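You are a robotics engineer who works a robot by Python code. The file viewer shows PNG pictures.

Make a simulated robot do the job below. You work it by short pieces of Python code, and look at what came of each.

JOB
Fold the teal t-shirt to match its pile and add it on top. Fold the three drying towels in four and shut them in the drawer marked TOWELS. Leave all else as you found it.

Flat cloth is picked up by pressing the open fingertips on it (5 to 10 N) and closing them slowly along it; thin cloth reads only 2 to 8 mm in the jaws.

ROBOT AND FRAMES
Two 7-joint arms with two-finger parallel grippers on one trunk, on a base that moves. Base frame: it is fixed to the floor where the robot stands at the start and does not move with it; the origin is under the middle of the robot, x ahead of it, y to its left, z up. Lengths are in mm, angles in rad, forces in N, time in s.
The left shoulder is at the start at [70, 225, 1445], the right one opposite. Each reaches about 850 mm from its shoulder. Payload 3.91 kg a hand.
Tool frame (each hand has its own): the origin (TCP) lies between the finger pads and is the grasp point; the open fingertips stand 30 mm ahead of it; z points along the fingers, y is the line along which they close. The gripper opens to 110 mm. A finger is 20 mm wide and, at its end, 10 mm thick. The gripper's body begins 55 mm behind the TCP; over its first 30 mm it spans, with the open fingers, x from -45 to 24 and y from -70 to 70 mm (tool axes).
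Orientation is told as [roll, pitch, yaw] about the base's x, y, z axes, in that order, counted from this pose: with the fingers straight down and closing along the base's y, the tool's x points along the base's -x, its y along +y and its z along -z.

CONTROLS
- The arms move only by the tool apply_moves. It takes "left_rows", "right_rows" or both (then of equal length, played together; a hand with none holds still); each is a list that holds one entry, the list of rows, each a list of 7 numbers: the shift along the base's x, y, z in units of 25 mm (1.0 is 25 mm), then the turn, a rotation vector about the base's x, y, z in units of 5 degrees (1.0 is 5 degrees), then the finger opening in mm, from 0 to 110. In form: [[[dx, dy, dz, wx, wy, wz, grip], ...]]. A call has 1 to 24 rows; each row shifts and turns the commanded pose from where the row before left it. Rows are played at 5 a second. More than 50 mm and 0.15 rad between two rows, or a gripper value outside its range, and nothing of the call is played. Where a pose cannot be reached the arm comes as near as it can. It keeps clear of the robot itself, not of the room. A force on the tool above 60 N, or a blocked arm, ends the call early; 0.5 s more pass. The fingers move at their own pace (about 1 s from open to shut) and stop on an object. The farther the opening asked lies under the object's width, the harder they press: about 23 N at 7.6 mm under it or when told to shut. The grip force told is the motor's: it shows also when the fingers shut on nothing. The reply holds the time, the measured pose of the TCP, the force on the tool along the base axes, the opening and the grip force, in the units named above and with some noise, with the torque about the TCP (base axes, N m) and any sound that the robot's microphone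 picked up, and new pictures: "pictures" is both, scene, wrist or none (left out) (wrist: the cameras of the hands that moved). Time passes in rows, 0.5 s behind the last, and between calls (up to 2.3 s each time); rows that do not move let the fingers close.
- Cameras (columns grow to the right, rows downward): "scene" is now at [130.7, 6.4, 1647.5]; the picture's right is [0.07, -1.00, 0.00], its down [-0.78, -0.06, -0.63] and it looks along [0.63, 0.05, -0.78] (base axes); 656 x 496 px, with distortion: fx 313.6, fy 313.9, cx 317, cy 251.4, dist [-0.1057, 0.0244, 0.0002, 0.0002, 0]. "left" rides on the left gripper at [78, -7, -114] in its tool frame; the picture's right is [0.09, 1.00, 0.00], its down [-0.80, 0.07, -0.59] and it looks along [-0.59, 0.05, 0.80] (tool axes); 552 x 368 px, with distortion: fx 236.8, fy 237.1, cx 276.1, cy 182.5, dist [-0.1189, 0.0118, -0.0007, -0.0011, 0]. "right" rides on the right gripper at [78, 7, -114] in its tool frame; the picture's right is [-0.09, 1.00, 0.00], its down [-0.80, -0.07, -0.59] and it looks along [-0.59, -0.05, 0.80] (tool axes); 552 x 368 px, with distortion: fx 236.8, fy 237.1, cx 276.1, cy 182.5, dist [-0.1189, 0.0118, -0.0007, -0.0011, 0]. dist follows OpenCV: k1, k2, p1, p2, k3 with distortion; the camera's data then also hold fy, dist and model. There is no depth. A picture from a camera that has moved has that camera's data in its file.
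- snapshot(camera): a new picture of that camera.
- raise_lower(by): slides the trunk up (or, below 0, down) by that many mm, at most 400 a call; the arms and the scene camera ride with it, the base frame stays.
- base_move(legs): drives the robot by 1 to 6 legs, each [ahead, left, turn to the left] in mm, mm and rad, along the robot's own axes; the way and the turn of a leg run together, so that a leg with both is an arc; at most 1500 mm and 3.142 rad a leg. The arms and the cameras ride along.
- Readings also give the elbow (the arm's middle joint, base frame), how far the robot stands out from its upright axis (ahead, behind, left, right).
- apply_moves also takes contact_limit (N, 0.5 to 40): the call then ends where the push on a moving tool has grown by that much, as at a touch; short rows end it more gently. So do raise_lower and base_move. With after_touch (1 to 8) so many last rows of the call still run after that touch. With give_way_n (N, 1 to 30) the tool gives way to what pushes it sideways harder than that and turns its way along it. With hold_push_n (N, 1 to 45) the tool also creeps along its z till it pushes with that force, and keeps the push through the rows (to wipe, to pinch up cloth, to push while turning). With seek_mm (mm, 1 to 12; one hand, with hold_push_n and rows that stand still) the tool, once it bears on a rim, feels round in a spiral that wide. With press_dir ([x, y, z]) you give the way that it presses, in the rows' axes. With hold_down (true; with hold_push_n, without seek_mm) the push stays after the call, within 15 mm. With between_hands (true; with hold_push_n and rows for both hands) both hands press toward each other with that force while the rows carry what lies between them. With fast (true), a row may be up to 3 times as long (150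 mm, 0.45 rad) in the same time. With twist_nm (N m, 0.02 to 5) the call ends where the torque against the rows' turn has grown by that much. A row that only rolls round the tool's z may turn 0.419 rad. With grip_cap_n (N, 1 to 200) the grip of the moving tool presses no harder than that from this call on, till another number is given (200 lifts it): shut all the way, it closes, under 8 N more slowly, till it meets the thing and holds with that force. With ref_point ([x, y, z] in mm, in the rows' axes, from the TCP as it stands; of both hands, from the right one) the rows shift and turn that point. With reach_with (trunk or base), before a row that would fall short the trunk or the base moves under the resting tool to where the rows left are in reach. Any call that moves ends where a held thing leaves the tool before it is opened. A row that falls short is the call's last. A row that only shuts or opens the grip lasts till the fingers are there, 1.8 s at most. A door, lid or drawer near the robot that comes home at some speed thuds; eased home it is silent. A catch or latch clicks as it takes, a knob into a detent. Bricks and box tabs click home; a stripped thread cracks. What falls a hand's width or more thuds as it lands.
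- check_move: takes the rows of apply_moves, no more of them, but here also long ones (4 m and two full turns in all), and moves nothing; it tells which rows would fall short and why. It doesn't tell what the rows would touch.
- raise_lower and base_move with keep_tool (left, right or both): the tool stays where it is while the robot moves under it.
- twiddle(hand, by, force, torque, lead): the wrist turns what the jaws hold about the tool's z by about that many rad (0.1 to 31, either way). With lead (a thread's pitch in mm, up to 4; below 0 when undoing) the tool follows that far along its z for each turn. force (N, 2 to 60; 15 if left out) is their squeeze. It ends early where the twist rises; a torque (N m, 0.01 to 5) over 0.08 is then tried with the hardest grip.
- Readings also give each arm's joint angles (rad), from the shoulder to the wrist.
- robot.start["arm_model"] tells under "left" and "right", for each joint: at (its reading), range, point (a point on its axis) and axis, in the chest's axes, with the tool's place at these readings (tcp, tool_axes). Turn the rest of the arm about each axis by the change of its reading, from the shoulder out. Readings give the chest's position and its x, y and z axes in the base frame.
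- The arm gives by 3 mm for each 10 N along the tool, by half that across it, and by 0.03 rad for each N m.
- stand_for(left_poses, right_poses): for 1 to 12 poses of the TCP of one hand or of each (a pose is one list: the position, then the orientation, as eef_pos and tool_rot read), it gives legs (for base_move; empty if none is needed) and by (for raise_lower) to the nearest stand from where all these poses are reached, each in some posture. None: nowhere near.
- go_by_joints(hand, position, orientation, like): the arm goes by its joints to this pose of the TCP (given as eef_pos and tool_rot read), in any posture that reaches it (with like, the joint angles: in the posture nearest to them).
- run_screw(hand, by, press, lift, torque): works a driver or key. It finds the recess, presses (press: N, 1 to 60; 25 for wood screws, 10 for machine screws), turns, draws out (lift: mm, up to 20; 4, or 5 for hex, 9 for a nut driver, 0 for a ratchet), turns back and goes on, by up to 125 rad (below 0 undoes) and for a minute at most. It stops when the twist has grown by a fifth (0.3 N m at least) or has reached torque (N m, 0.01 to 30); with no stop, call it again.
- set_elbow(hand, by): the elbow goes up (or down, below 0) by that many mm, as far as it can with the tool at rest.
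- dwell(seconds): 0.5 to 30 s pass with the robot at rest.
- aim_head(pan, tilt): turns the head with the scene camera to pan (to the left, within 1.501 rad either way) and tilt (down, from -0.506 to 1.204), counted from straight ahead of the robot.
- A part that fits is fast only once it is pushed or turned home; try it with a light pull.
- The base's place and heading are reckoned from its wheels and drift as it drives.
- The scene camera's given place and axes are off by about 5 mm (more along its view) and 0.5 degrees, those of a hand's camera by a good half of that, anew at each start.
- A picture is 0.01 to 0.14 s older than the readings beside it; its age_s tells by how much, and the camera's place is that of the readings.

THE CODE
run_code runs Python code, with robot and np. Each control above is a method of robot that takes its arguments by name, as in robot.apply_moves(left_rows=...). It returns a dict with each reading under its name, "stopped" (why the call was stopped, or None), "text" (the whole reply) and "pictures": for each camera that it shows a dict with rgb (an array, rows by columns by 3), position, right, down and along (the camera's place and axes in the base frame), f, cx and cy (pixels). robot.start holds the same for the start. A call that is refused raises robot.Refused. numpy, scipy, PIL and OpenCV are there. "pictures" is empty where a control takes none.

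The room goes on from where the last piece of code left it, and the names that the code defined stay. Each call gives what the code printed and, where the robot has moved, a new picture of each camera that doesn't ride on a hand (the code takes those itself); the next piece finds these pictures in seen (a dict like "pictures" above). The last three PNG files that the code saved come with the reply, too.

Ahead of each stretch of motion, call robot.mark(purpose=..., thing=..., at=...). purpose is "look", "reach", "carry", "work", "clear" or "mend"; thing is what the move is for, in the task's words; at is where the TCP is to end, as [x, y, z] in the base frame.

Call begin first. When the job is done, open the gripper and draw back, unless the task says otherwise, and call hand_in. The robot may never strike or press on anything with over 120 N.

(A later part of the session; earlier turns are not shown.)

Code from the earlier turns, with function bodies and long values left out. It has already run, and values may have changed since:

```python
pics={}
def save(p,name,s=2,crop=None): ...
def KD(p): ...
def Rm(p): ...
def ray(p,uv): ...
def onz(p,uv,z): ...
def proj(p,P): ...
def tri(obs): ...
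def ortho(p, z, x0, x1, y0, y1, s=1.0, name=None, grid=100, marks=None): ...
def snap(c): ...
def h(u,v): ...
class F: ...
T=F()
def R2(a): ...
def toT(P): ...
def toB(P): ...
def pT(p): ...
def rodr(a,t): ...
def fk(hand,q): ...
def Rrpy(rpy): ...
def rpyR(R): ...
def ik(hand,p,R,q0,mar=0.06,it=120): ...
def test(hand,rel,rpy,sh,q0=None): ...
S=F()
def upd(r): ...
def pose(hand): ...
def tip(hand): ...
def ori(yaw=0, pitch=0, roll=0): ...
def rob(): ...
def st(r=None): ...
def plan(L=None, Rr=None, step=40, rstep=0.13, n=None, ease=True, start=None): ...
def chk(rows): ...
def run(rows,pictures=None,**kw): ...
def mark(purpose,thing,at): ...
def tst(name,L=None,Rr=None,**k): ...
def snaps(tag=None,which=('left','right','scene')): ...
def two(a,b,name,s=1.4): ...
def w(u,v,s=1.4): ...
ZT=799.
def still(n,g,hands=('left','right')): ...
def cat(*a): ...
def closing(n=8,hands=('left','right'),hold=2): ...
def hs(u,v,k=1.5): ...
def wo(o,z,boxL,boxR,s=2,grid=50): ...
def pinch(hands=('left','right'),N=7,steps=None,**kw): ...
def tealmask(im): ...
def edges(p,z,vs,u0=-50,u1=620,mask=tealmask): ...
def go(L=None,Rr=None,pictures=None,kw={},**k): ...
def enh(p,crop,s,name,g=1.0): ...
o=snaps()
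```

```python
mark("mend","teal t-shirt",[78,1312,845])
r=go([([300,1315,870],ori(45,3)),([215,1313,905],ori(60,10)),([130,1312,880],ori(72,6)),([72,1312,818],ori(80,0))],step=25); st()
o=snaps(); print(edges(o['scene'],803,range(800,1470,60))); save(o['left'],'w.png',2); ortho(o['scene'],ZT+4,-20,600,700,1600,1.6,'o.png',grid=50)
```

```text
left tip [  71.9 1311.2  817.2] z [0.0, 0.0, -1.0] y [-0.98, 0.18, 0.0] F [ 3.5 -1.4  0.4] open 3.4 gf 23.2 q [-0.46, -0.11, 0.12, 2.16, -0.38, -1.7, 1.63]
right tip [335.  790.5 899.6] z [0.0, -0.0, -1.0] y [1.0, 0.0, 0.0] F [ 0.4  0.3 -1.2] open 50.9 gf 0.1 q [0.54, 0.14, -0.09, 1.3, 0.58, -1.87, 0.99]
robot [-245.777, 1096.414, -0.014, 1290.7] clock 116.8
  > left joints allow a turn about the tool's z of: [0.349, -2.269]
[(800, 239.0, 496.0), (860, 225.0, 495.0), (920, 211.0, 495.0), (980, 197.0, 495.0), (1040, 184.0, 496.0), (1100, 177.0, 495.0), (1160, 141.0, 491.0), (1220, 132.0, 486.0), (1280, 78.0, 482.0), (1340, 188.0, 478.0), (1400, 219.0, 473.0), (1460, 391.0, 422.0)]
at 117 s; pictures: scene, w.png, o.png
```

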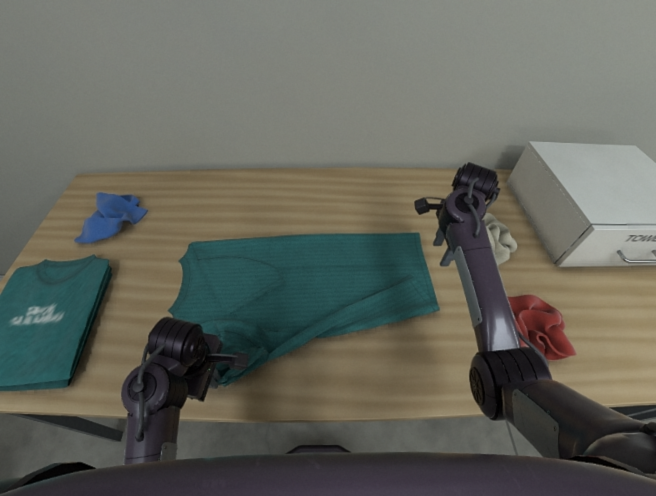

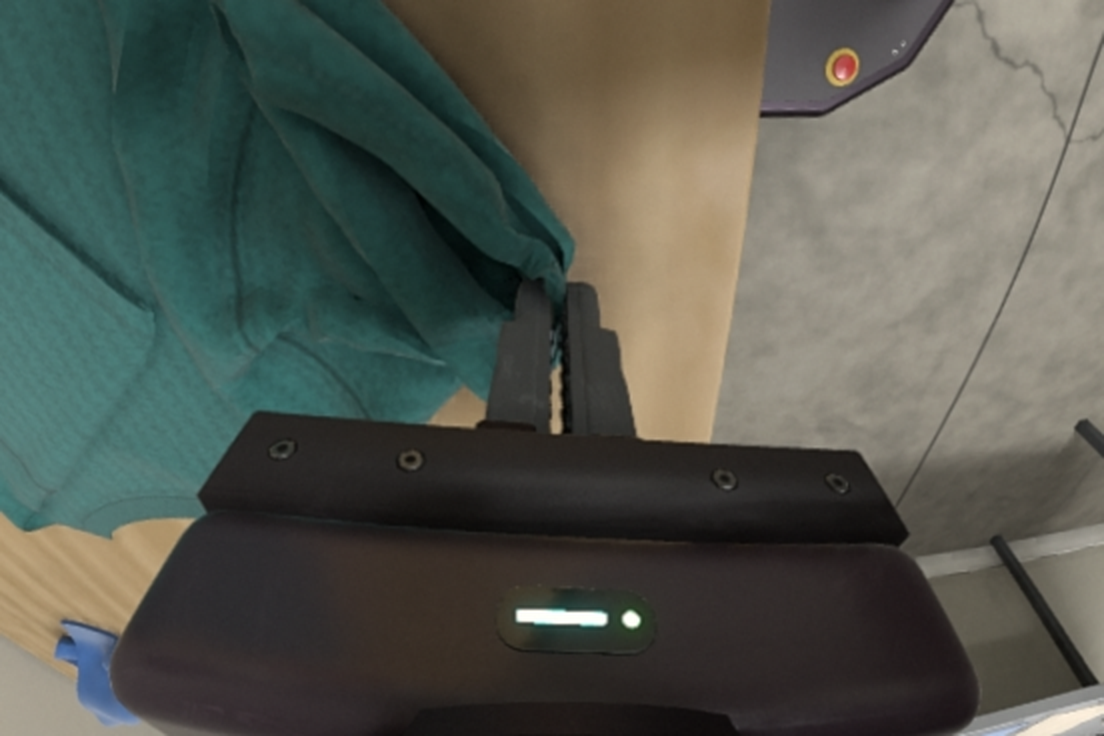

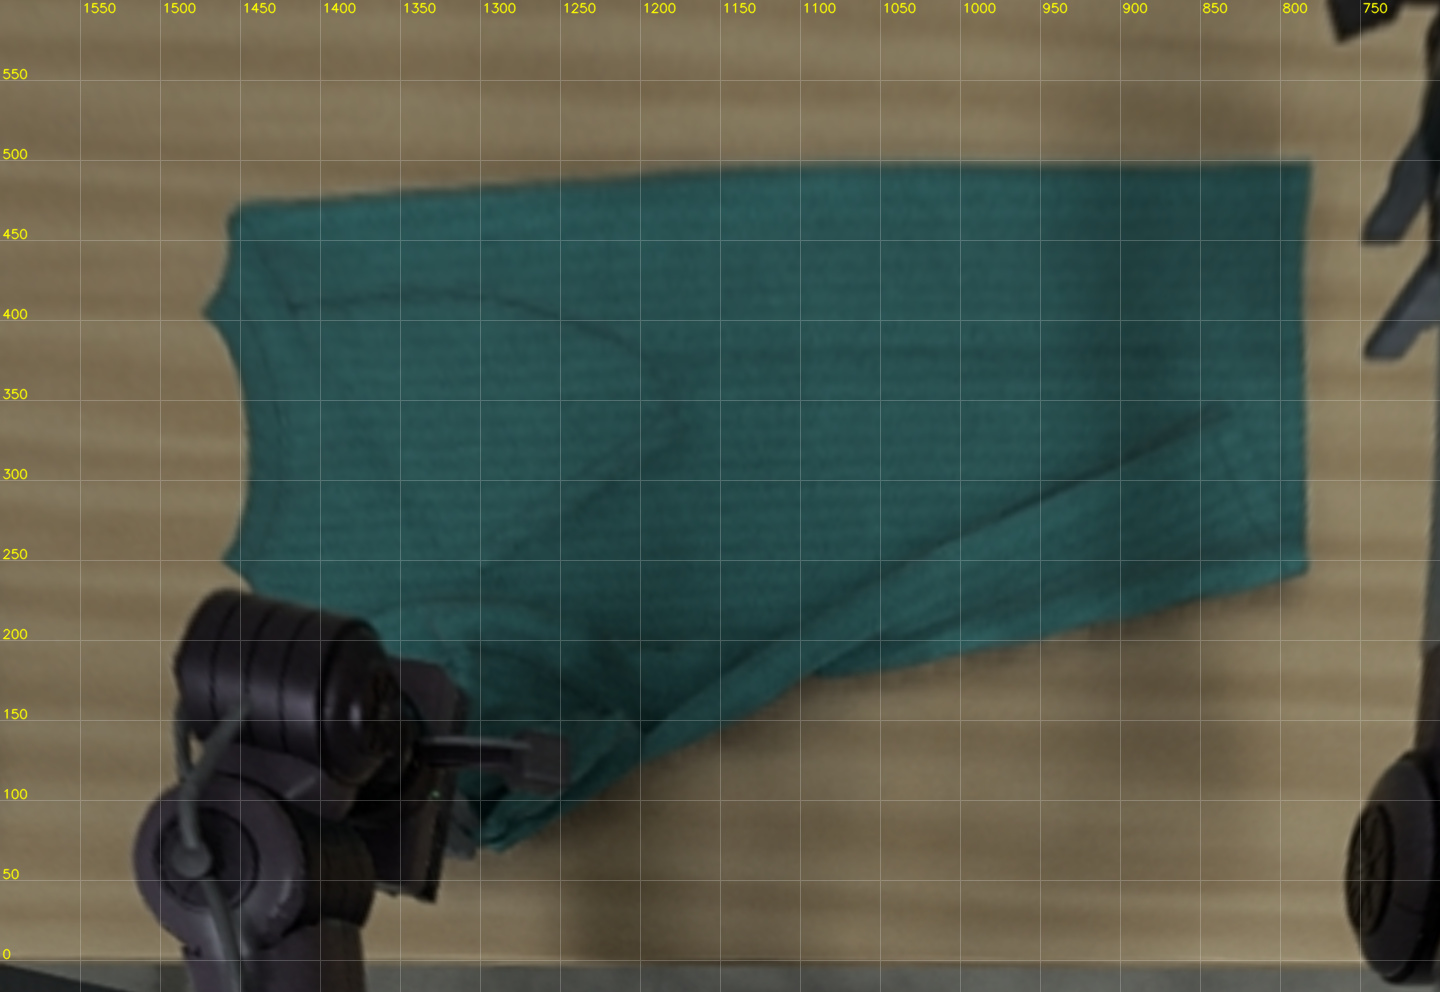

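```python
r=run({'left_rows':[[0,0,0,0,0,0,30.]]})
r=go([([66,1316,850],ori(84,3),40),([110,1375,905],ori(88,12),44)],step=30); st()
o=snaps(); save(o['left'],'w.png',2); ortho(o['scene'],ZT+4,-20,520,750,1550,1.8,'o.png',grid=50); ortho(o['left'],808,-20,330,1180,1520,3,'o2.png',grid=20,marks=[tip('left')])
```

```text
left tip [ 110.3 1375.2  904.9] z [0.21, -0.01, -0.98] y [-0.98, 0.04, -0.21] F [-1.8  0.1  0.2] open 43.3 gf 0.1 q [-0.39, -0.15, 0.23, 2.36, 0.09, -1.74, 1.2]
right tip [334.9 790.7 899.8] z [0.0, -0.0, -1.0] y [1.0, 0.0, 0.0] F [ 0.5  0.7 -1.6] open 50.9 gf 0.0 q [0.54, 0.14, -0.09, 1.3, 0.58, -1.87, 0.99]
robot [-245.777, 1096.414, -0.014, 1290.6] clock 120.1
  > left joints allow a turn about the tool's z of: [0.175, -2.094]
at 120 s; pictures: scene, w.png, o.png, o2.png
```

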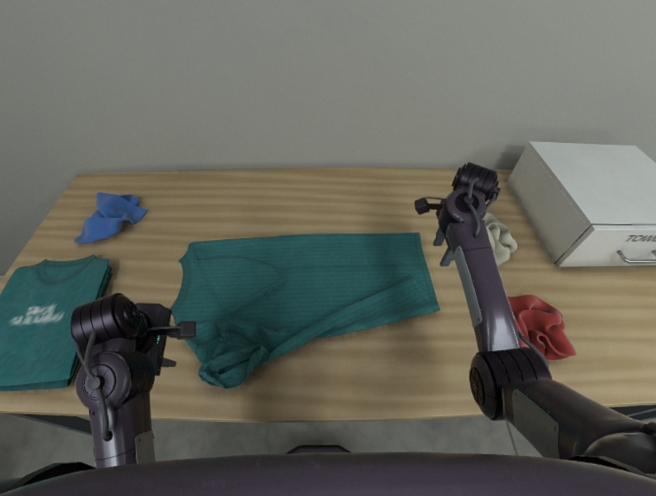

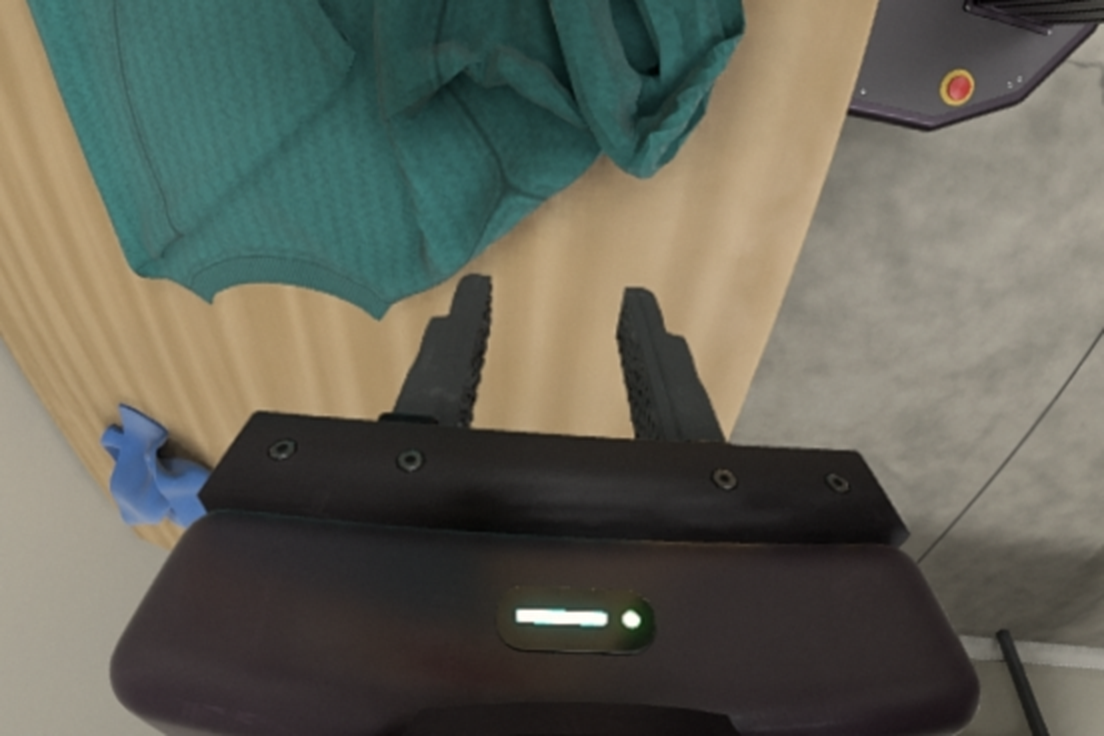

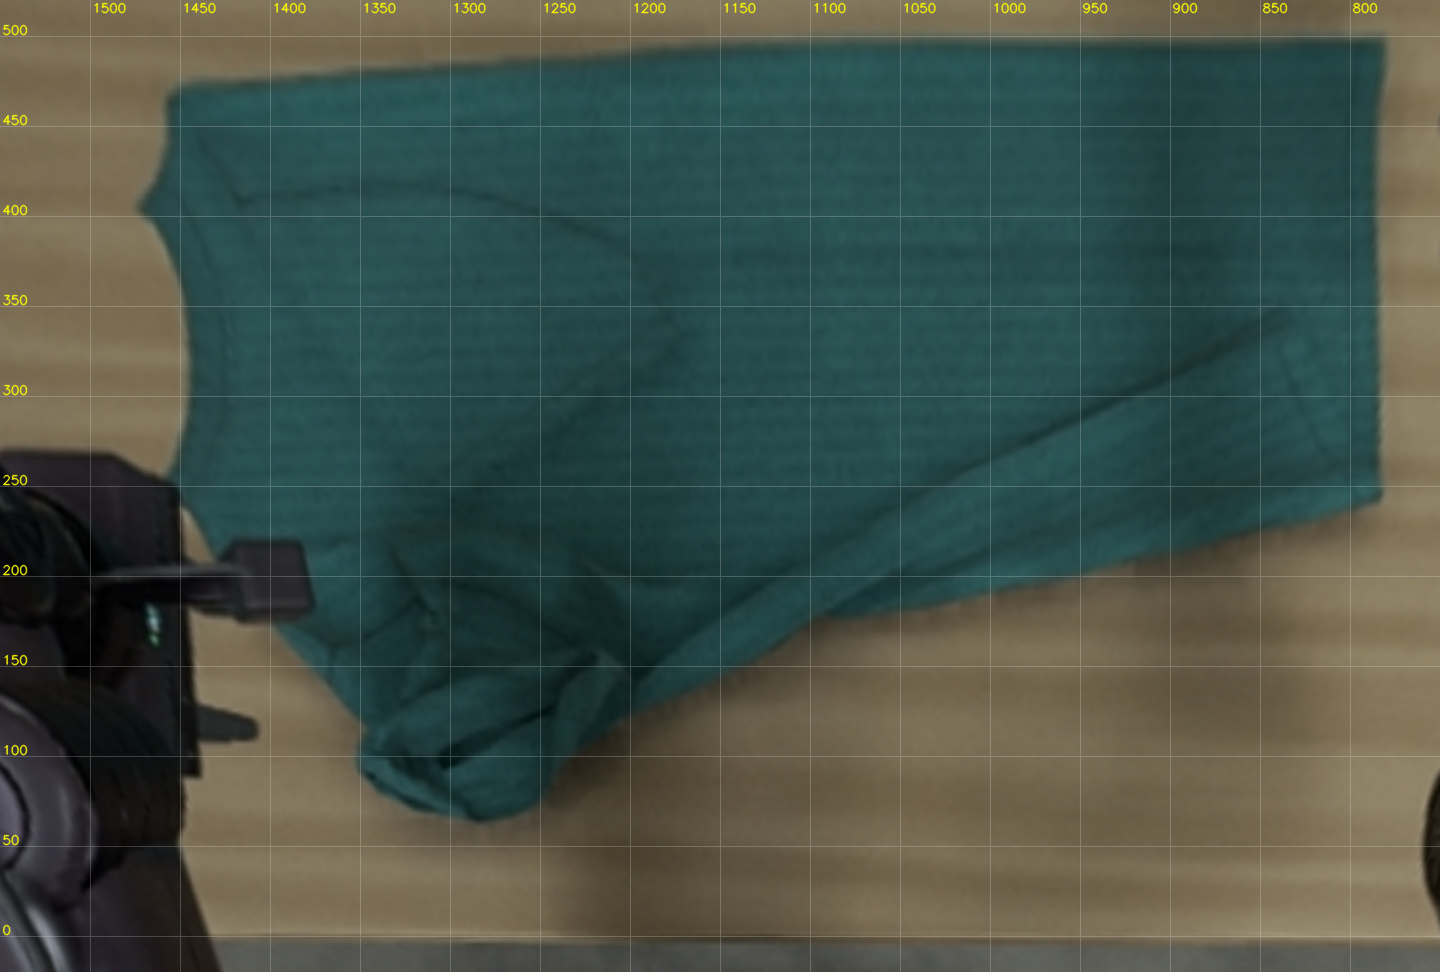

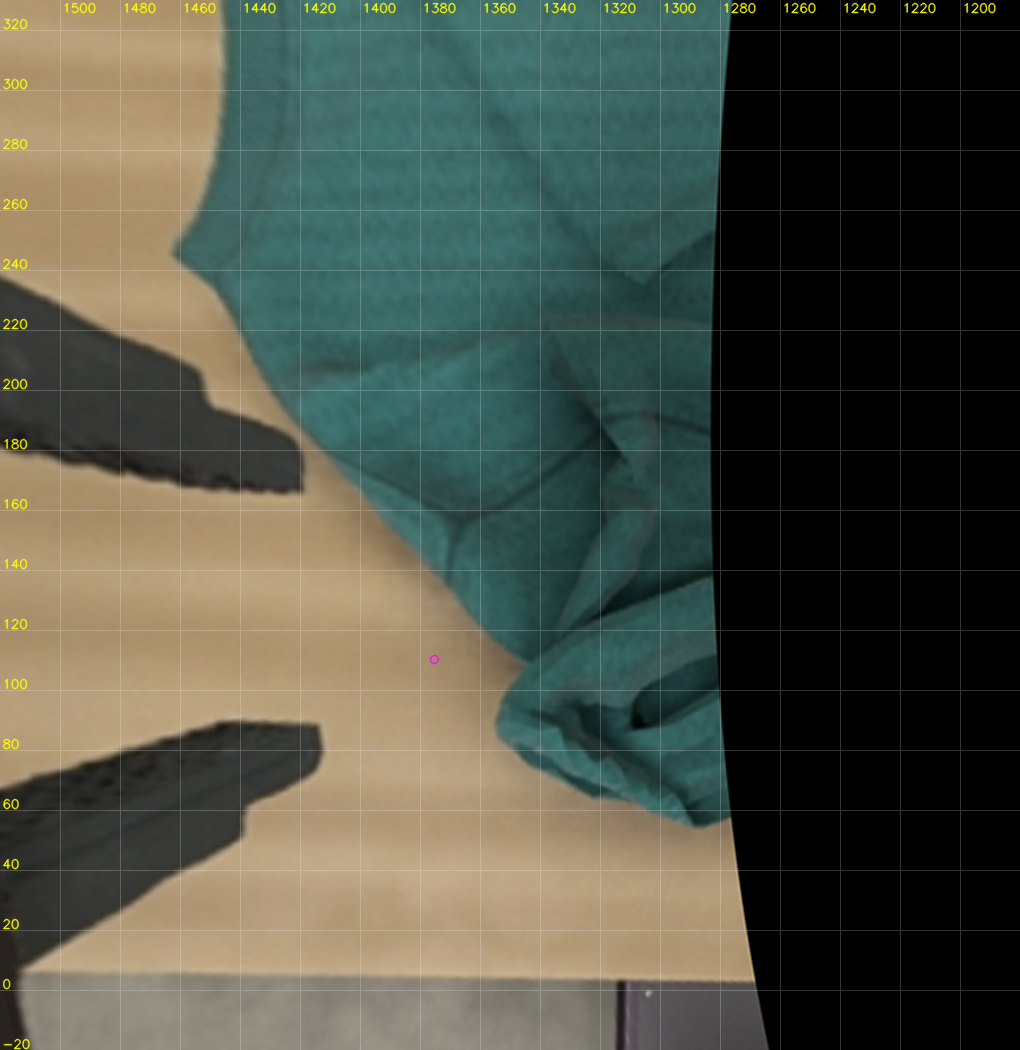

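```python
r=go([([110,1255,885],ori(90,8),44)],step=35); st()
o2=snaps(which=('left',)); pics['f']=o; pics['g']=o2
enh(o2['left'],(150,0,450,200),4.6,'c.png',0.8); ortho(o2['left'],815,20,280,1130,1420,4,'o2.png',grid=20,marks=[tip('left')])
```

```text
left tip [ 110.1 1254.8  884.8] z [0.14, 0.01, -0.99] y [-0.99, 0.0, -0.14] F [0.7 2.1 0.1] open 43.3 gf 0.1 q [-0.34, 0.17, -0.27, 2.28, 0.07, -1.77, 1.84]
right tip [334.9 790.6 899.8] z [0.0, -0.0, -1.0] y [1.0, 0.0, 0.0] F [ 0.   0.6 -1.2] open 50.9 gf 0.0 q [0.54, 0.14, -0.09, 1.3, 0.58, -1.87, 0.99]
robot [-245.777, 1096.414, -0.014, 1290.6] clock 121.5
  > left joints allow a turn about the tool's z of: [1.396, -1.396]
at 121 s; pictures: scene, c.png, o2.png
```

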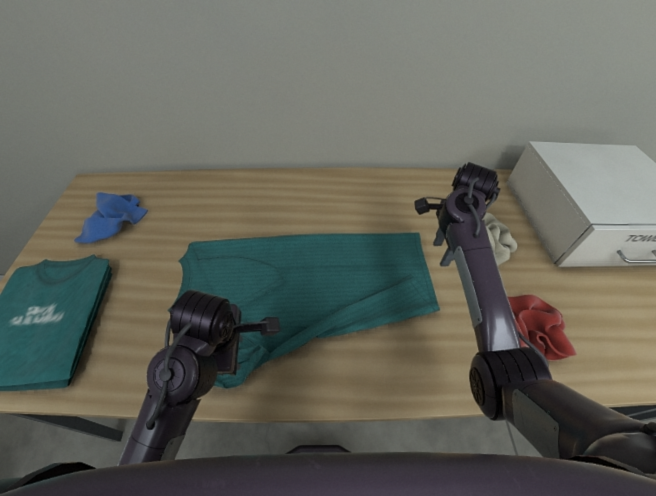

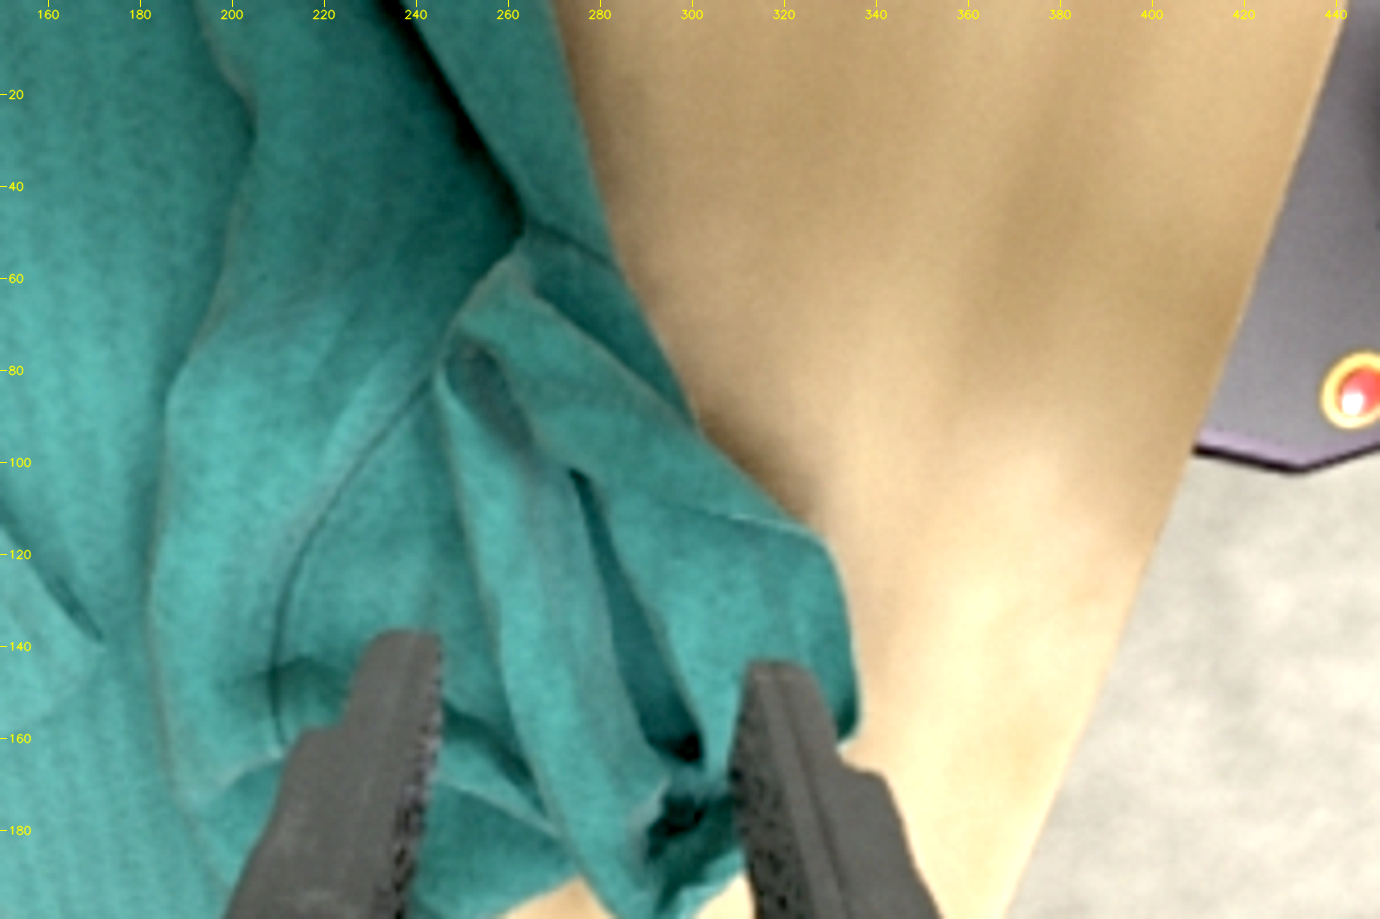

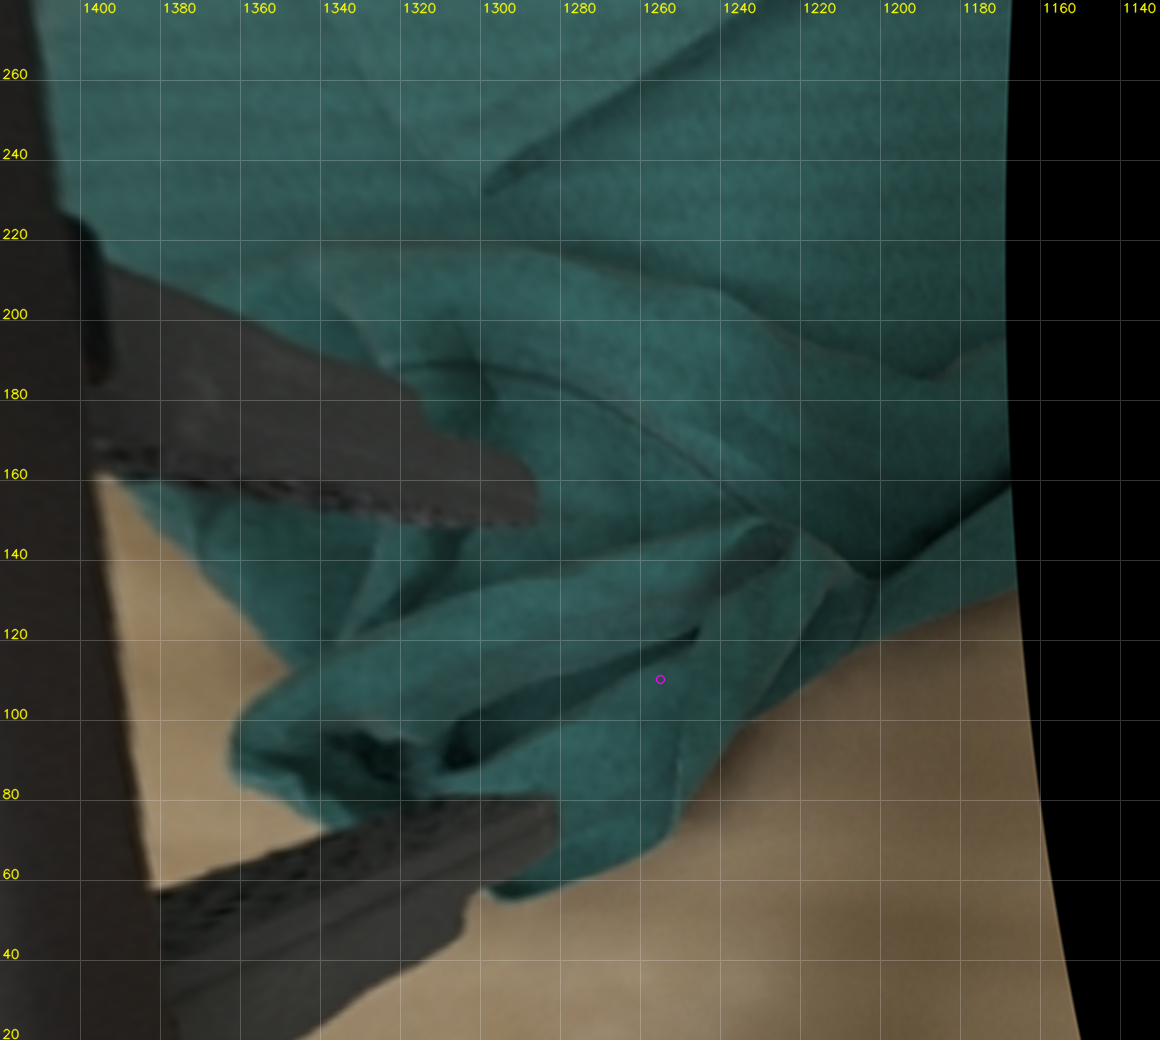

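```python
f,g=pics['f'],pics['g']
print('slit end',tri([(f['left'],(327,37)),(g['left'],(300,164))]))
print('pit',tri([(f['left'],(322,60)),(g['left'],(296,177))]))
print('near corner',tri([(f['left'],(372,16)),(g['left'],(336,157))]))
print('seam',tri([(f['left'],(223,43)),(g['left'],(211,164))]))
so=lambda u,v: proj(f['scene'],[u,v,803])
print('underarm',tri([(f['scene'],so(156,1216)),(g['left'],(247,72))]))
print('slit end',tri([(f['scene'],so(95,1304)),(g['left'],(300,164))]))
r=go(None,[([325,845,850],ori(-71),36)],step=30); st()
o=snaps(which=('right',)); ortho(o['right'],806,200,420,760,960,4.5,'o2.png',grid=20,marks=[tip('right')]); enh(o['right'],(150,0,450,200),4,'c.png',0.8)
```

```text
slit end (array([  89.2, 1308.8,  812.2]), [array([-0.5, -0. ]), array([0.4, 0. ])])
pit (array([  91. , 1328.6,  808.8]), [array([-0.5, -0. ]), array([0.4, 0. ])])
near corner (array([  55.9, 1289.1,  821.1]), [array([-0.4, -0. ]), array([0.4, 0. ])])
seam (array([ 183.3, 1319.4,  821.2]), [array([-2.1,  0. ]), array([ 1.8, -0.1])])
underarm (array([ 139.3, 1211.2,  848.8]), [array([-1.5, -0.5]), array([ 1.5, -4.7])])
slit end (array([  89.1, 1298. ,  827.1]), [array([-0.6, -0.6]), array([ 1.4, -1.3])])
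left tip [ 110.  1255.2  884.8] z [0.14, 0.01, -0.99] y [-0.99, -0.0, -0.14] F [0.7 1.9 0. ] open 43.3 gf 0.1 q [-0.34, 0.17, -0.26, 2.28, 0.07, -1.77, 1.83]
right tip [325.2 844.9 850. ] z [-0.0, -0.0, -1.0] y [0.95, 0.32, -0.0] F [ 1.5 -1.  -0.4] open 36.1 gf 0.1 q [0.46, 0.04, -0.11, 1.28, 0.48, -1.76, 0.83]
robot [-245.777, 1096.414, -0.014, 1290.6] clock 122.7
  > right joints allow a turn about the tool's z of: [2.967, -0.698]
at 123 s; pictures: scene, o2.png, c.png
```

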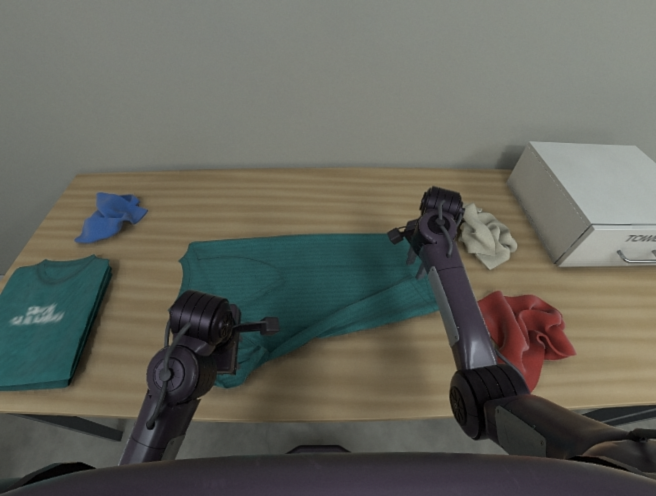

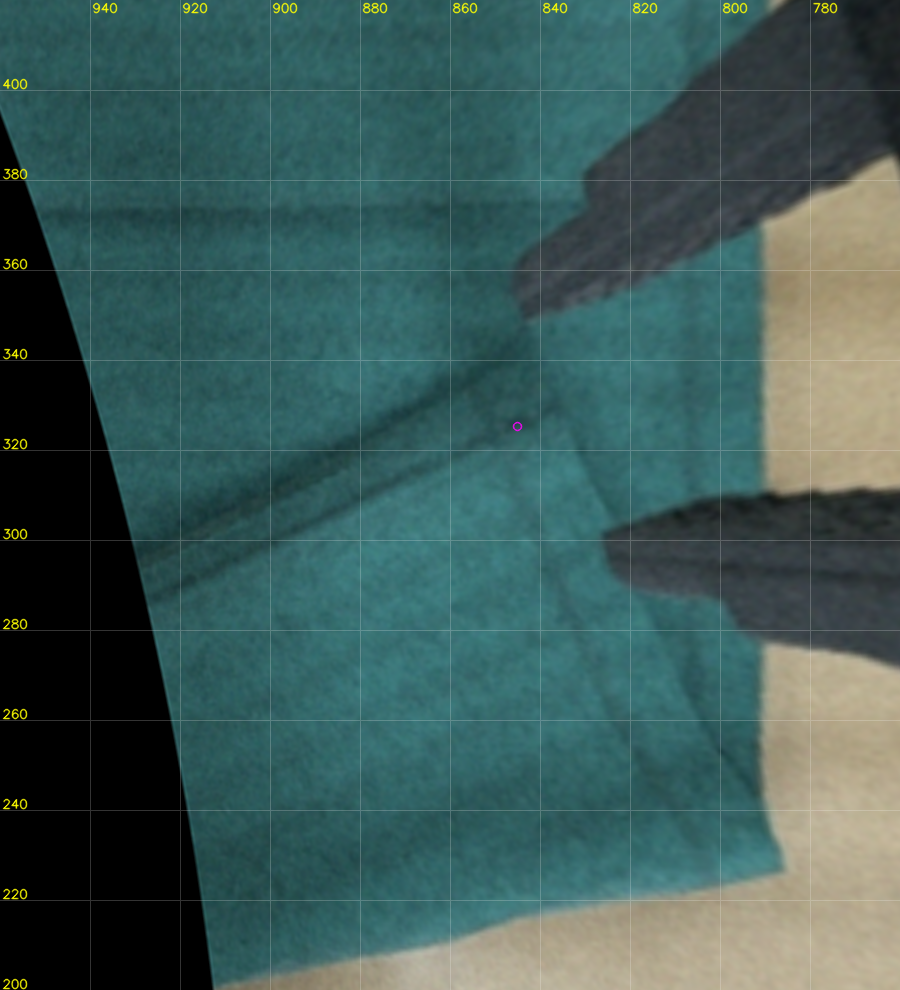

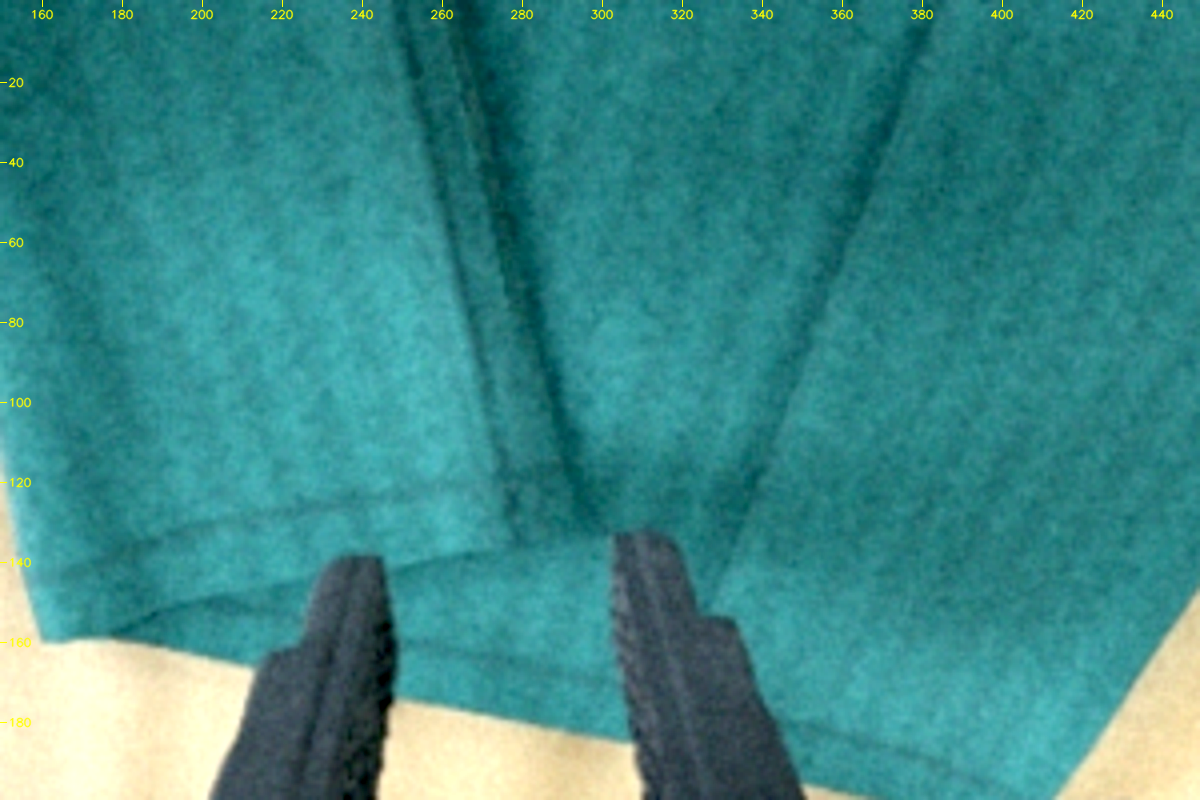

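```python
mark("mend","teal t-shirt",[100,1283,842])
r=go([([101,1281,860],ori(114,2),86),([100,1283,811],ori(116,0),86)],[([322,849,830],ori(-62),36),([322,849,803],ori(-62),36)],step=20); st()
o=snaps(which=('left','right')); two(o['left'],o['right'],'w.png')
```

```text
left tip [ 101.  1283.2  811.4] z [0.0, -0.0, -1.0] y [-0.9, -0.44, -0.0] F [0.2 0.3 1.3] open 85.9 gf 0.1 q [-0.35, 0.09, -0.17, 2.07, 0.2, -1.7, 2.03]
right tip [322.1 849.1 804. ] z [0.0, 0.0, -1.0] y [0.88, 0.47, 0.0] F [-0.8 -0.1  3.8] open 36.1 gf 0.1 q [0.43, 0.0, -0.05, 1.19, 0.4, -1.62, 0.72]
robot [-245.777, 1096.414, -0.014, 1290.7] clock 125.2
  > left joints allow a turn about the tool's z of: [1.92, -1.571]
  > right joints allow a turn about the tool's z of: [3.491, -5.76]
at 126 s; pictures: scene, w.png
```

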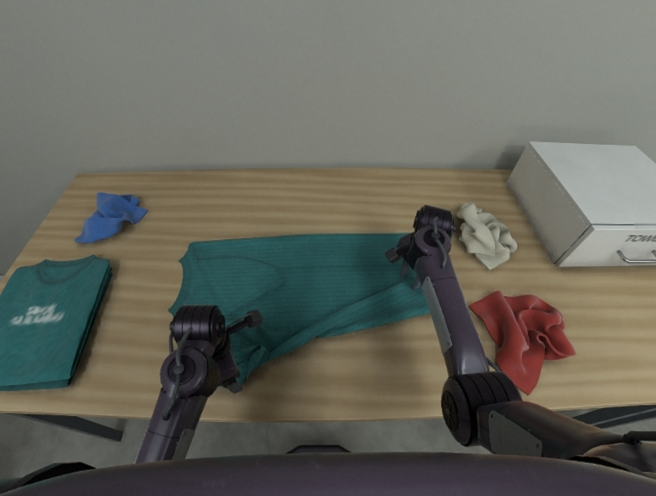

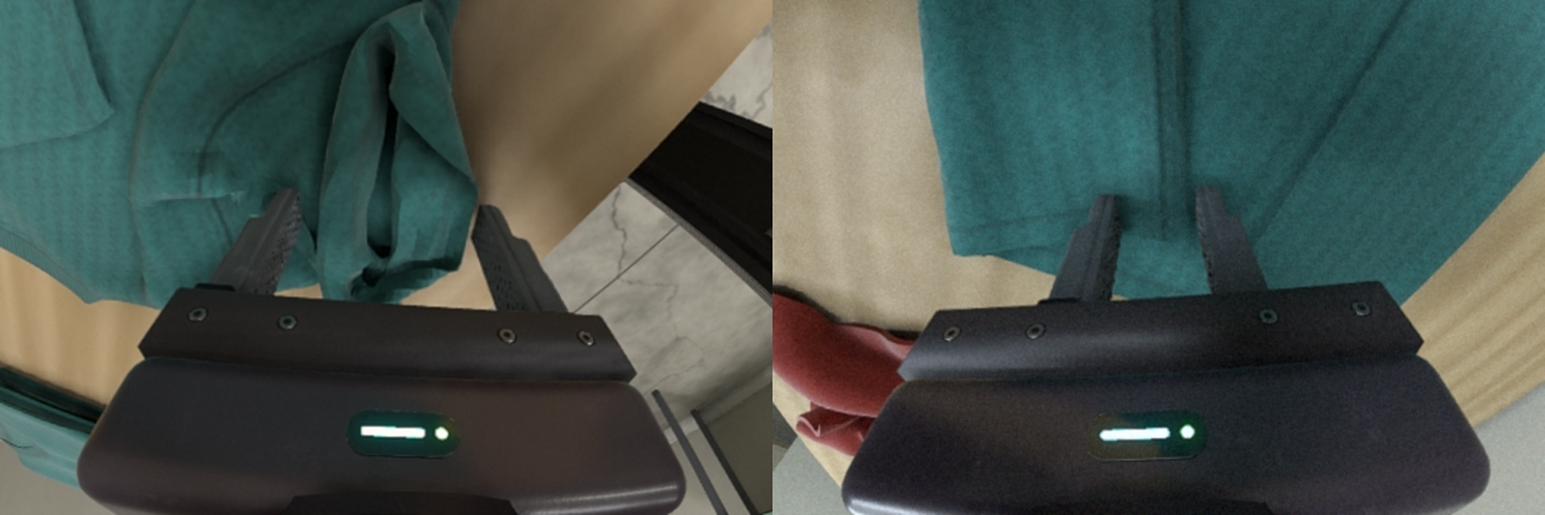

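```python
def close_rows(hand,shift=(0,0,0),n=5,hold=3):
    g0=S.g[hand]; d=(np.array(shift,float)@R2(T.th).T)/25
    gs=list(np.linspace(g0,14,n))[1:]+[0.]
    rows=[[0,0,0,0,0,0,float(x)] for x in gs]+[[0,0,0,0,0,0,0.] for _ in range(hold)]
    for i in range(1,n+1): rows[i][:3]=(d/n).tolist()
    return {hand+'_rows':rows}
r=run({**close_rows('left'),**close_rows('right',(13,7,0))}); st()
r=go([([92,1280,835],None)],[([318,842,835],None)],step=15); st()
o=snaps(which=('left','right')); two(o['left'],o['right'],'w.png')
```

```text
left tip [ 100.5 1282.9  811.5] z [0.0, -0.0, -1.0] y [-0.9, -0.44, 0.0] F [ 1.4  0.9 -1. ] open 6.8 gf 2.9 q [-0.35, 0.09, -0.17, 2.07, 0.21, -1.7, 2.03]
right tip [334.4 856.2 804.2] z [0.0, 0.0, -1.0] y [0.88, 0.47, 0.0] F [-2.   1.1  1.4] open 3.0 gf 23.4 q [0.47, -0.01, -0.05, 1.13, 0.39, -1.6, 0.73]
robot [-245.777, 1096.414, -0.014, 1290.8] clock 128.4
  > left joints allow a turn about the tool's z of: [1.92, -1.571]
  > right joints allow a turn about the tool's z of: [3.316, -5.76]
left tip [  92.9 1279.6  834.6] z [0.0, -0.0, -1.0] y [-0.9, -0.44, 0.0] F [ 3.4 -0.  -0.1] open 5.3 gf 23.2 q [-0.36, 0.12, -0.19, 2.15, 0.22, -1.76, 2.05]
right tip [318.7 842.3 833.4] z [0.0, 0.0, -1.0] y [0.88, 0.47, 0.0] F [ 1.8  2.4 -2.1] open 3.0 gf 23.4 q [0.42, 0.03, -0.07, 1.3, 0.41, -1.71, 0.71]
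robot [-245.777, 1096.414, -0.014, 1290.8] clock 129.8
  > left joints allow a turn about the tool's z of: [1.745, -1.396]
  > right joints allow a turn about the tool's z of: [3.142, -0.524]
at 130 s; pictures: scene, w.png
```

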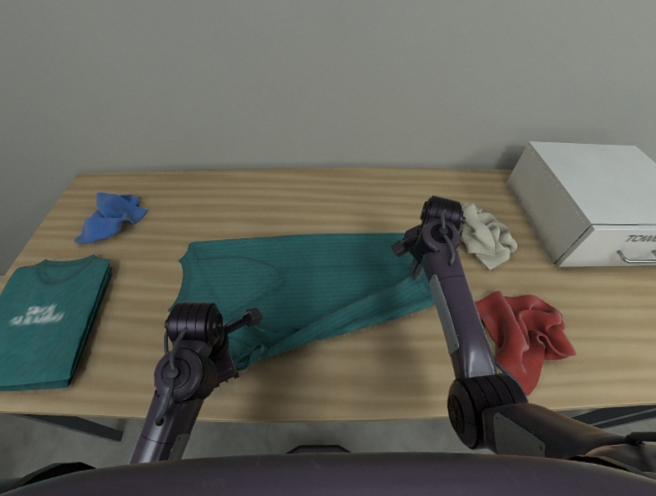

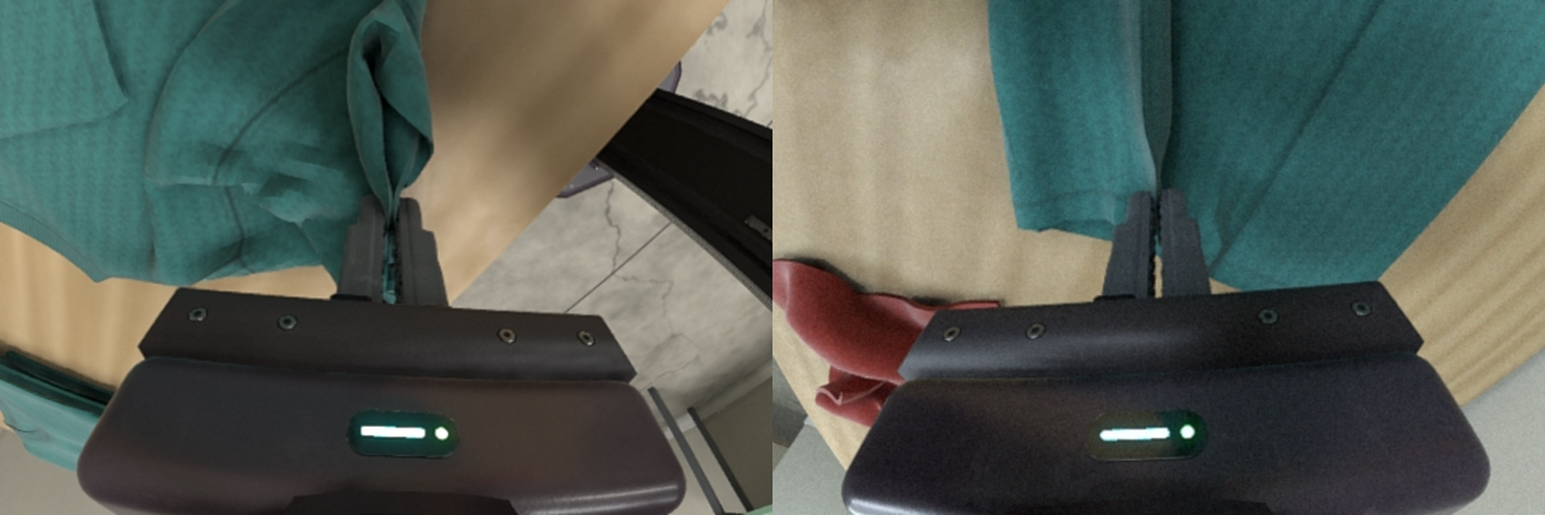

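```python
r=go([([70,1278,840],None),([45,1276,835],None),([22,1275,825],ori(120))],[([280,822,865],ori(-70)),([205,806,862],ori(-85)),([140,800,818],ori(-90))],step=20); st()
o=snaps(); two(o['left'],o['right'],'w.png'); ortho(o['scene'],ZT+4,-20,520,750,1550,1.8,'o.png',grid=50)
```

```text
left tip [  22.4 1274.9  824.6] z [-0.0, 0.0, -1.0] y [-0.87, -0.5, 0.0] F [2.  0.1 0.5] open 5.3 gf 23.6 q [-0.6, 0.22, -0.27, 2.28, 0.27, -1.65, 2.18]
right tip [139.6 799.7 818.3] z [-0.01, 0.0, -1.0] y [1.0, 0.0, -0.0] F [ 0.7  0.4 -1. ] open 3.0 gf 22.6 q [-0.15, 0.14, -0.04, 1.9, 0.69, -1.79, 0.94]
robot [-245.777, 1096.414, -0.014, 1290.8] clock 132.7
  > left joints allow a turn about the tool's z of: [2.269, -1.222]
  > right joints allow a turn about the tool's z of: [2.443, -0.698]
at 133 s; pictures: scene, w.png, o.png
```

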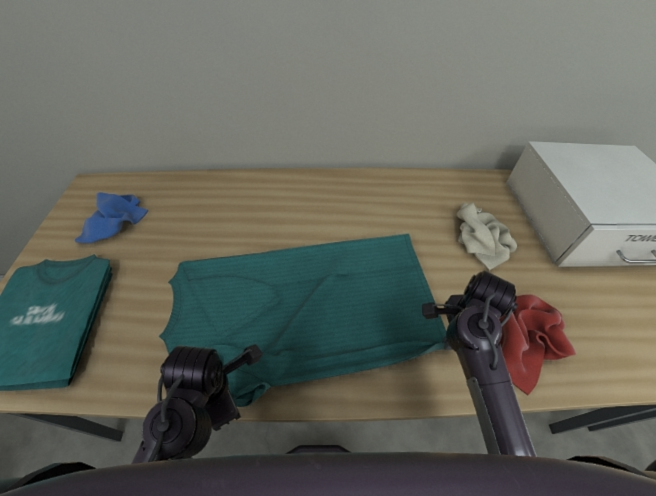

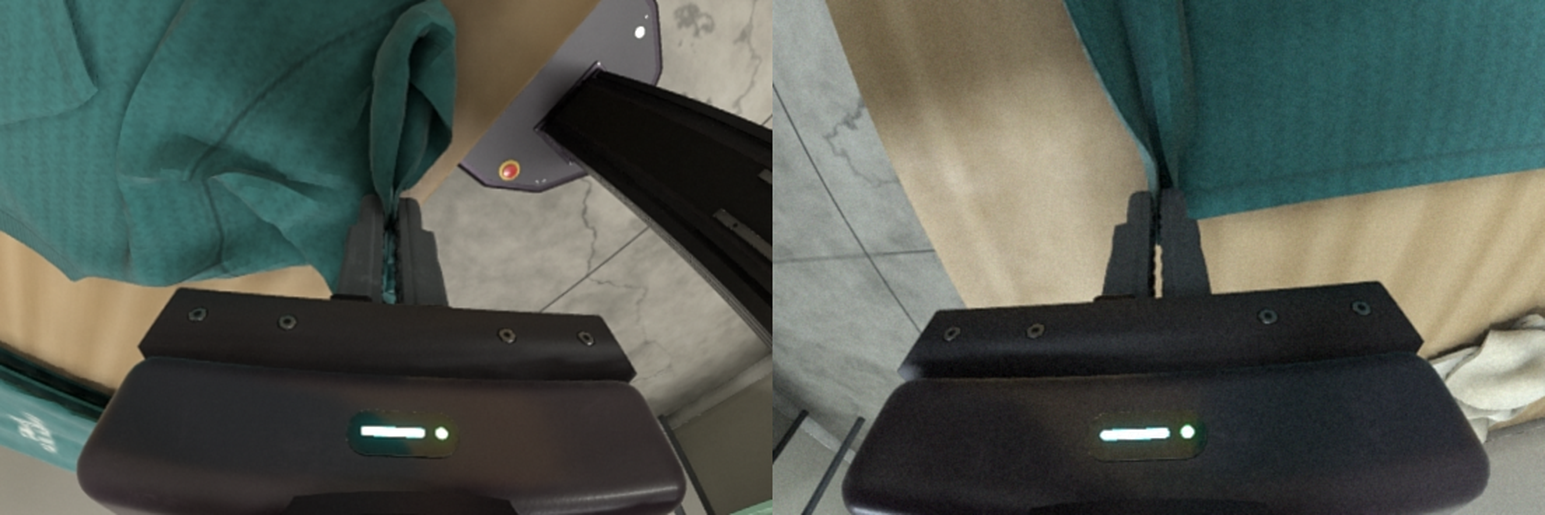

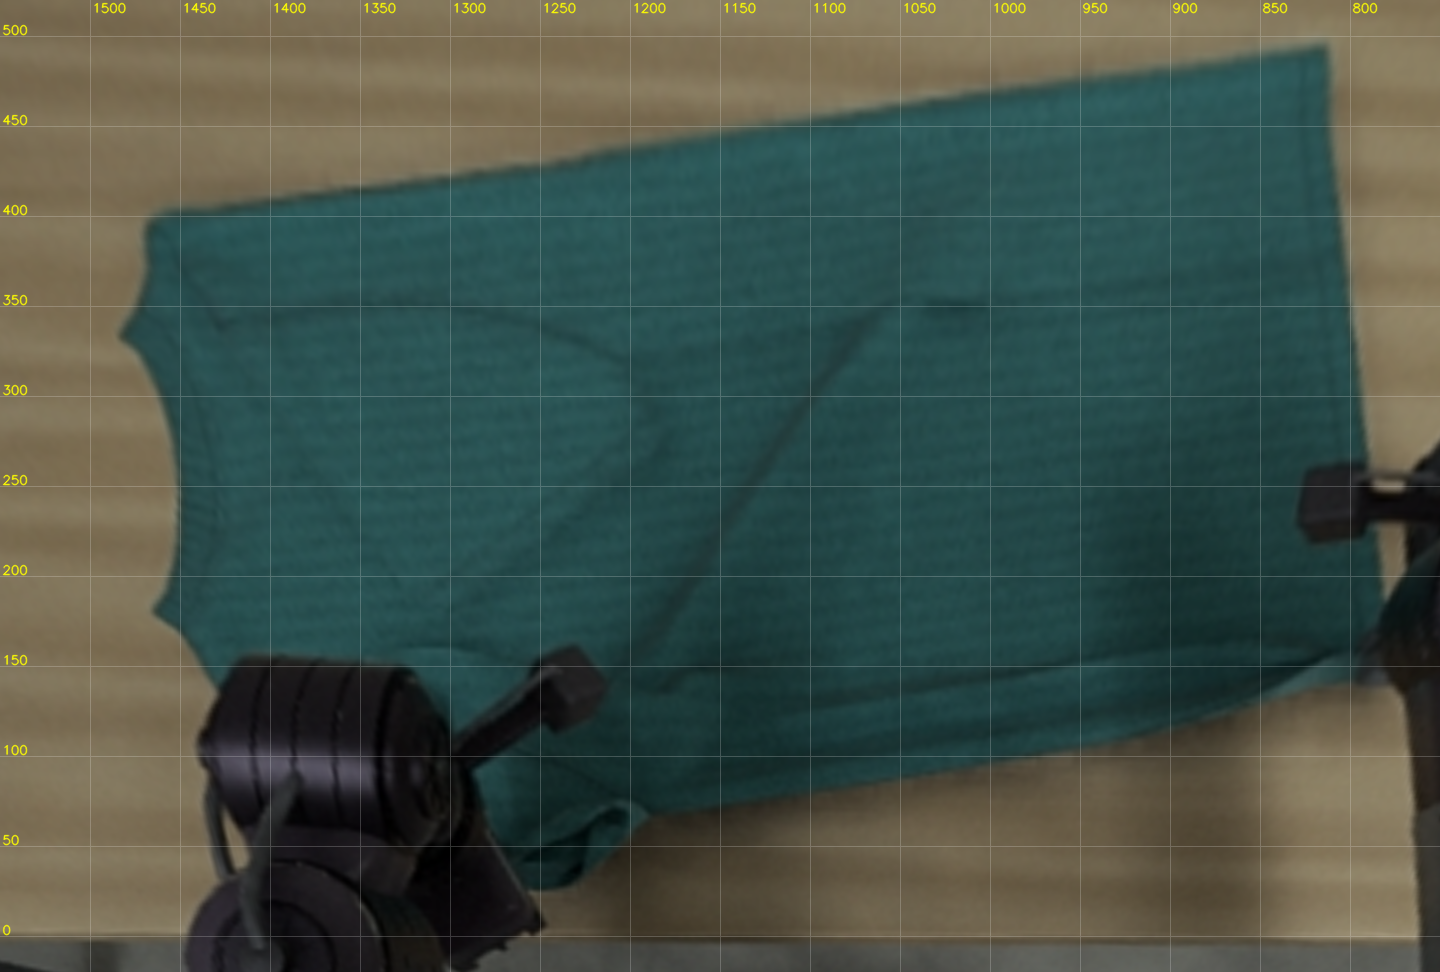

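```python
r=run({'left_rows':[[0,0,0,0,0,0,50.]]})
r=go([([24,1280,850],ori(120,3),50),([40,1300,880],ori(115,12),44)],step=25); st()
o=snaps(); pics['h']=o
enh(o['left'],(150,0,450,215),4.4,'c.png',0.8); ortho(o['left'],818,-60,200,1180,1440,4,'o2.png',grid=20,marks=[tip('left')])
```

```text
left tip [  40.1 1299.5  880.2] z [0.21, -0.0, -0.98] y [-0.89, -0.43, -0.19] F [ 0.1 -0.4 -0.4] open 44.5 gf 0.1 q [-0.75, 0.19, -0.15, 2.48, 0.22, -1.51, 2.04]
right tip [139.5 799.5 818.4] z [-0.01, 0.0, -1.0] y [1.0, 0.0, -0.0] F [ 1.   0.2 -1.4] open 3.0 gf 23.0 q [-0.15, 0.14, -0.04, 1.9, 0.69, -1.79, 0.94]
robot [-245.777, 1096.414, -0.014, 1291.5] clock 135.3
  > left joints allow a turn about the tool's z of: [2.618, -1.222]
at 135 s; pictures: scene, c.png, o2.png
```

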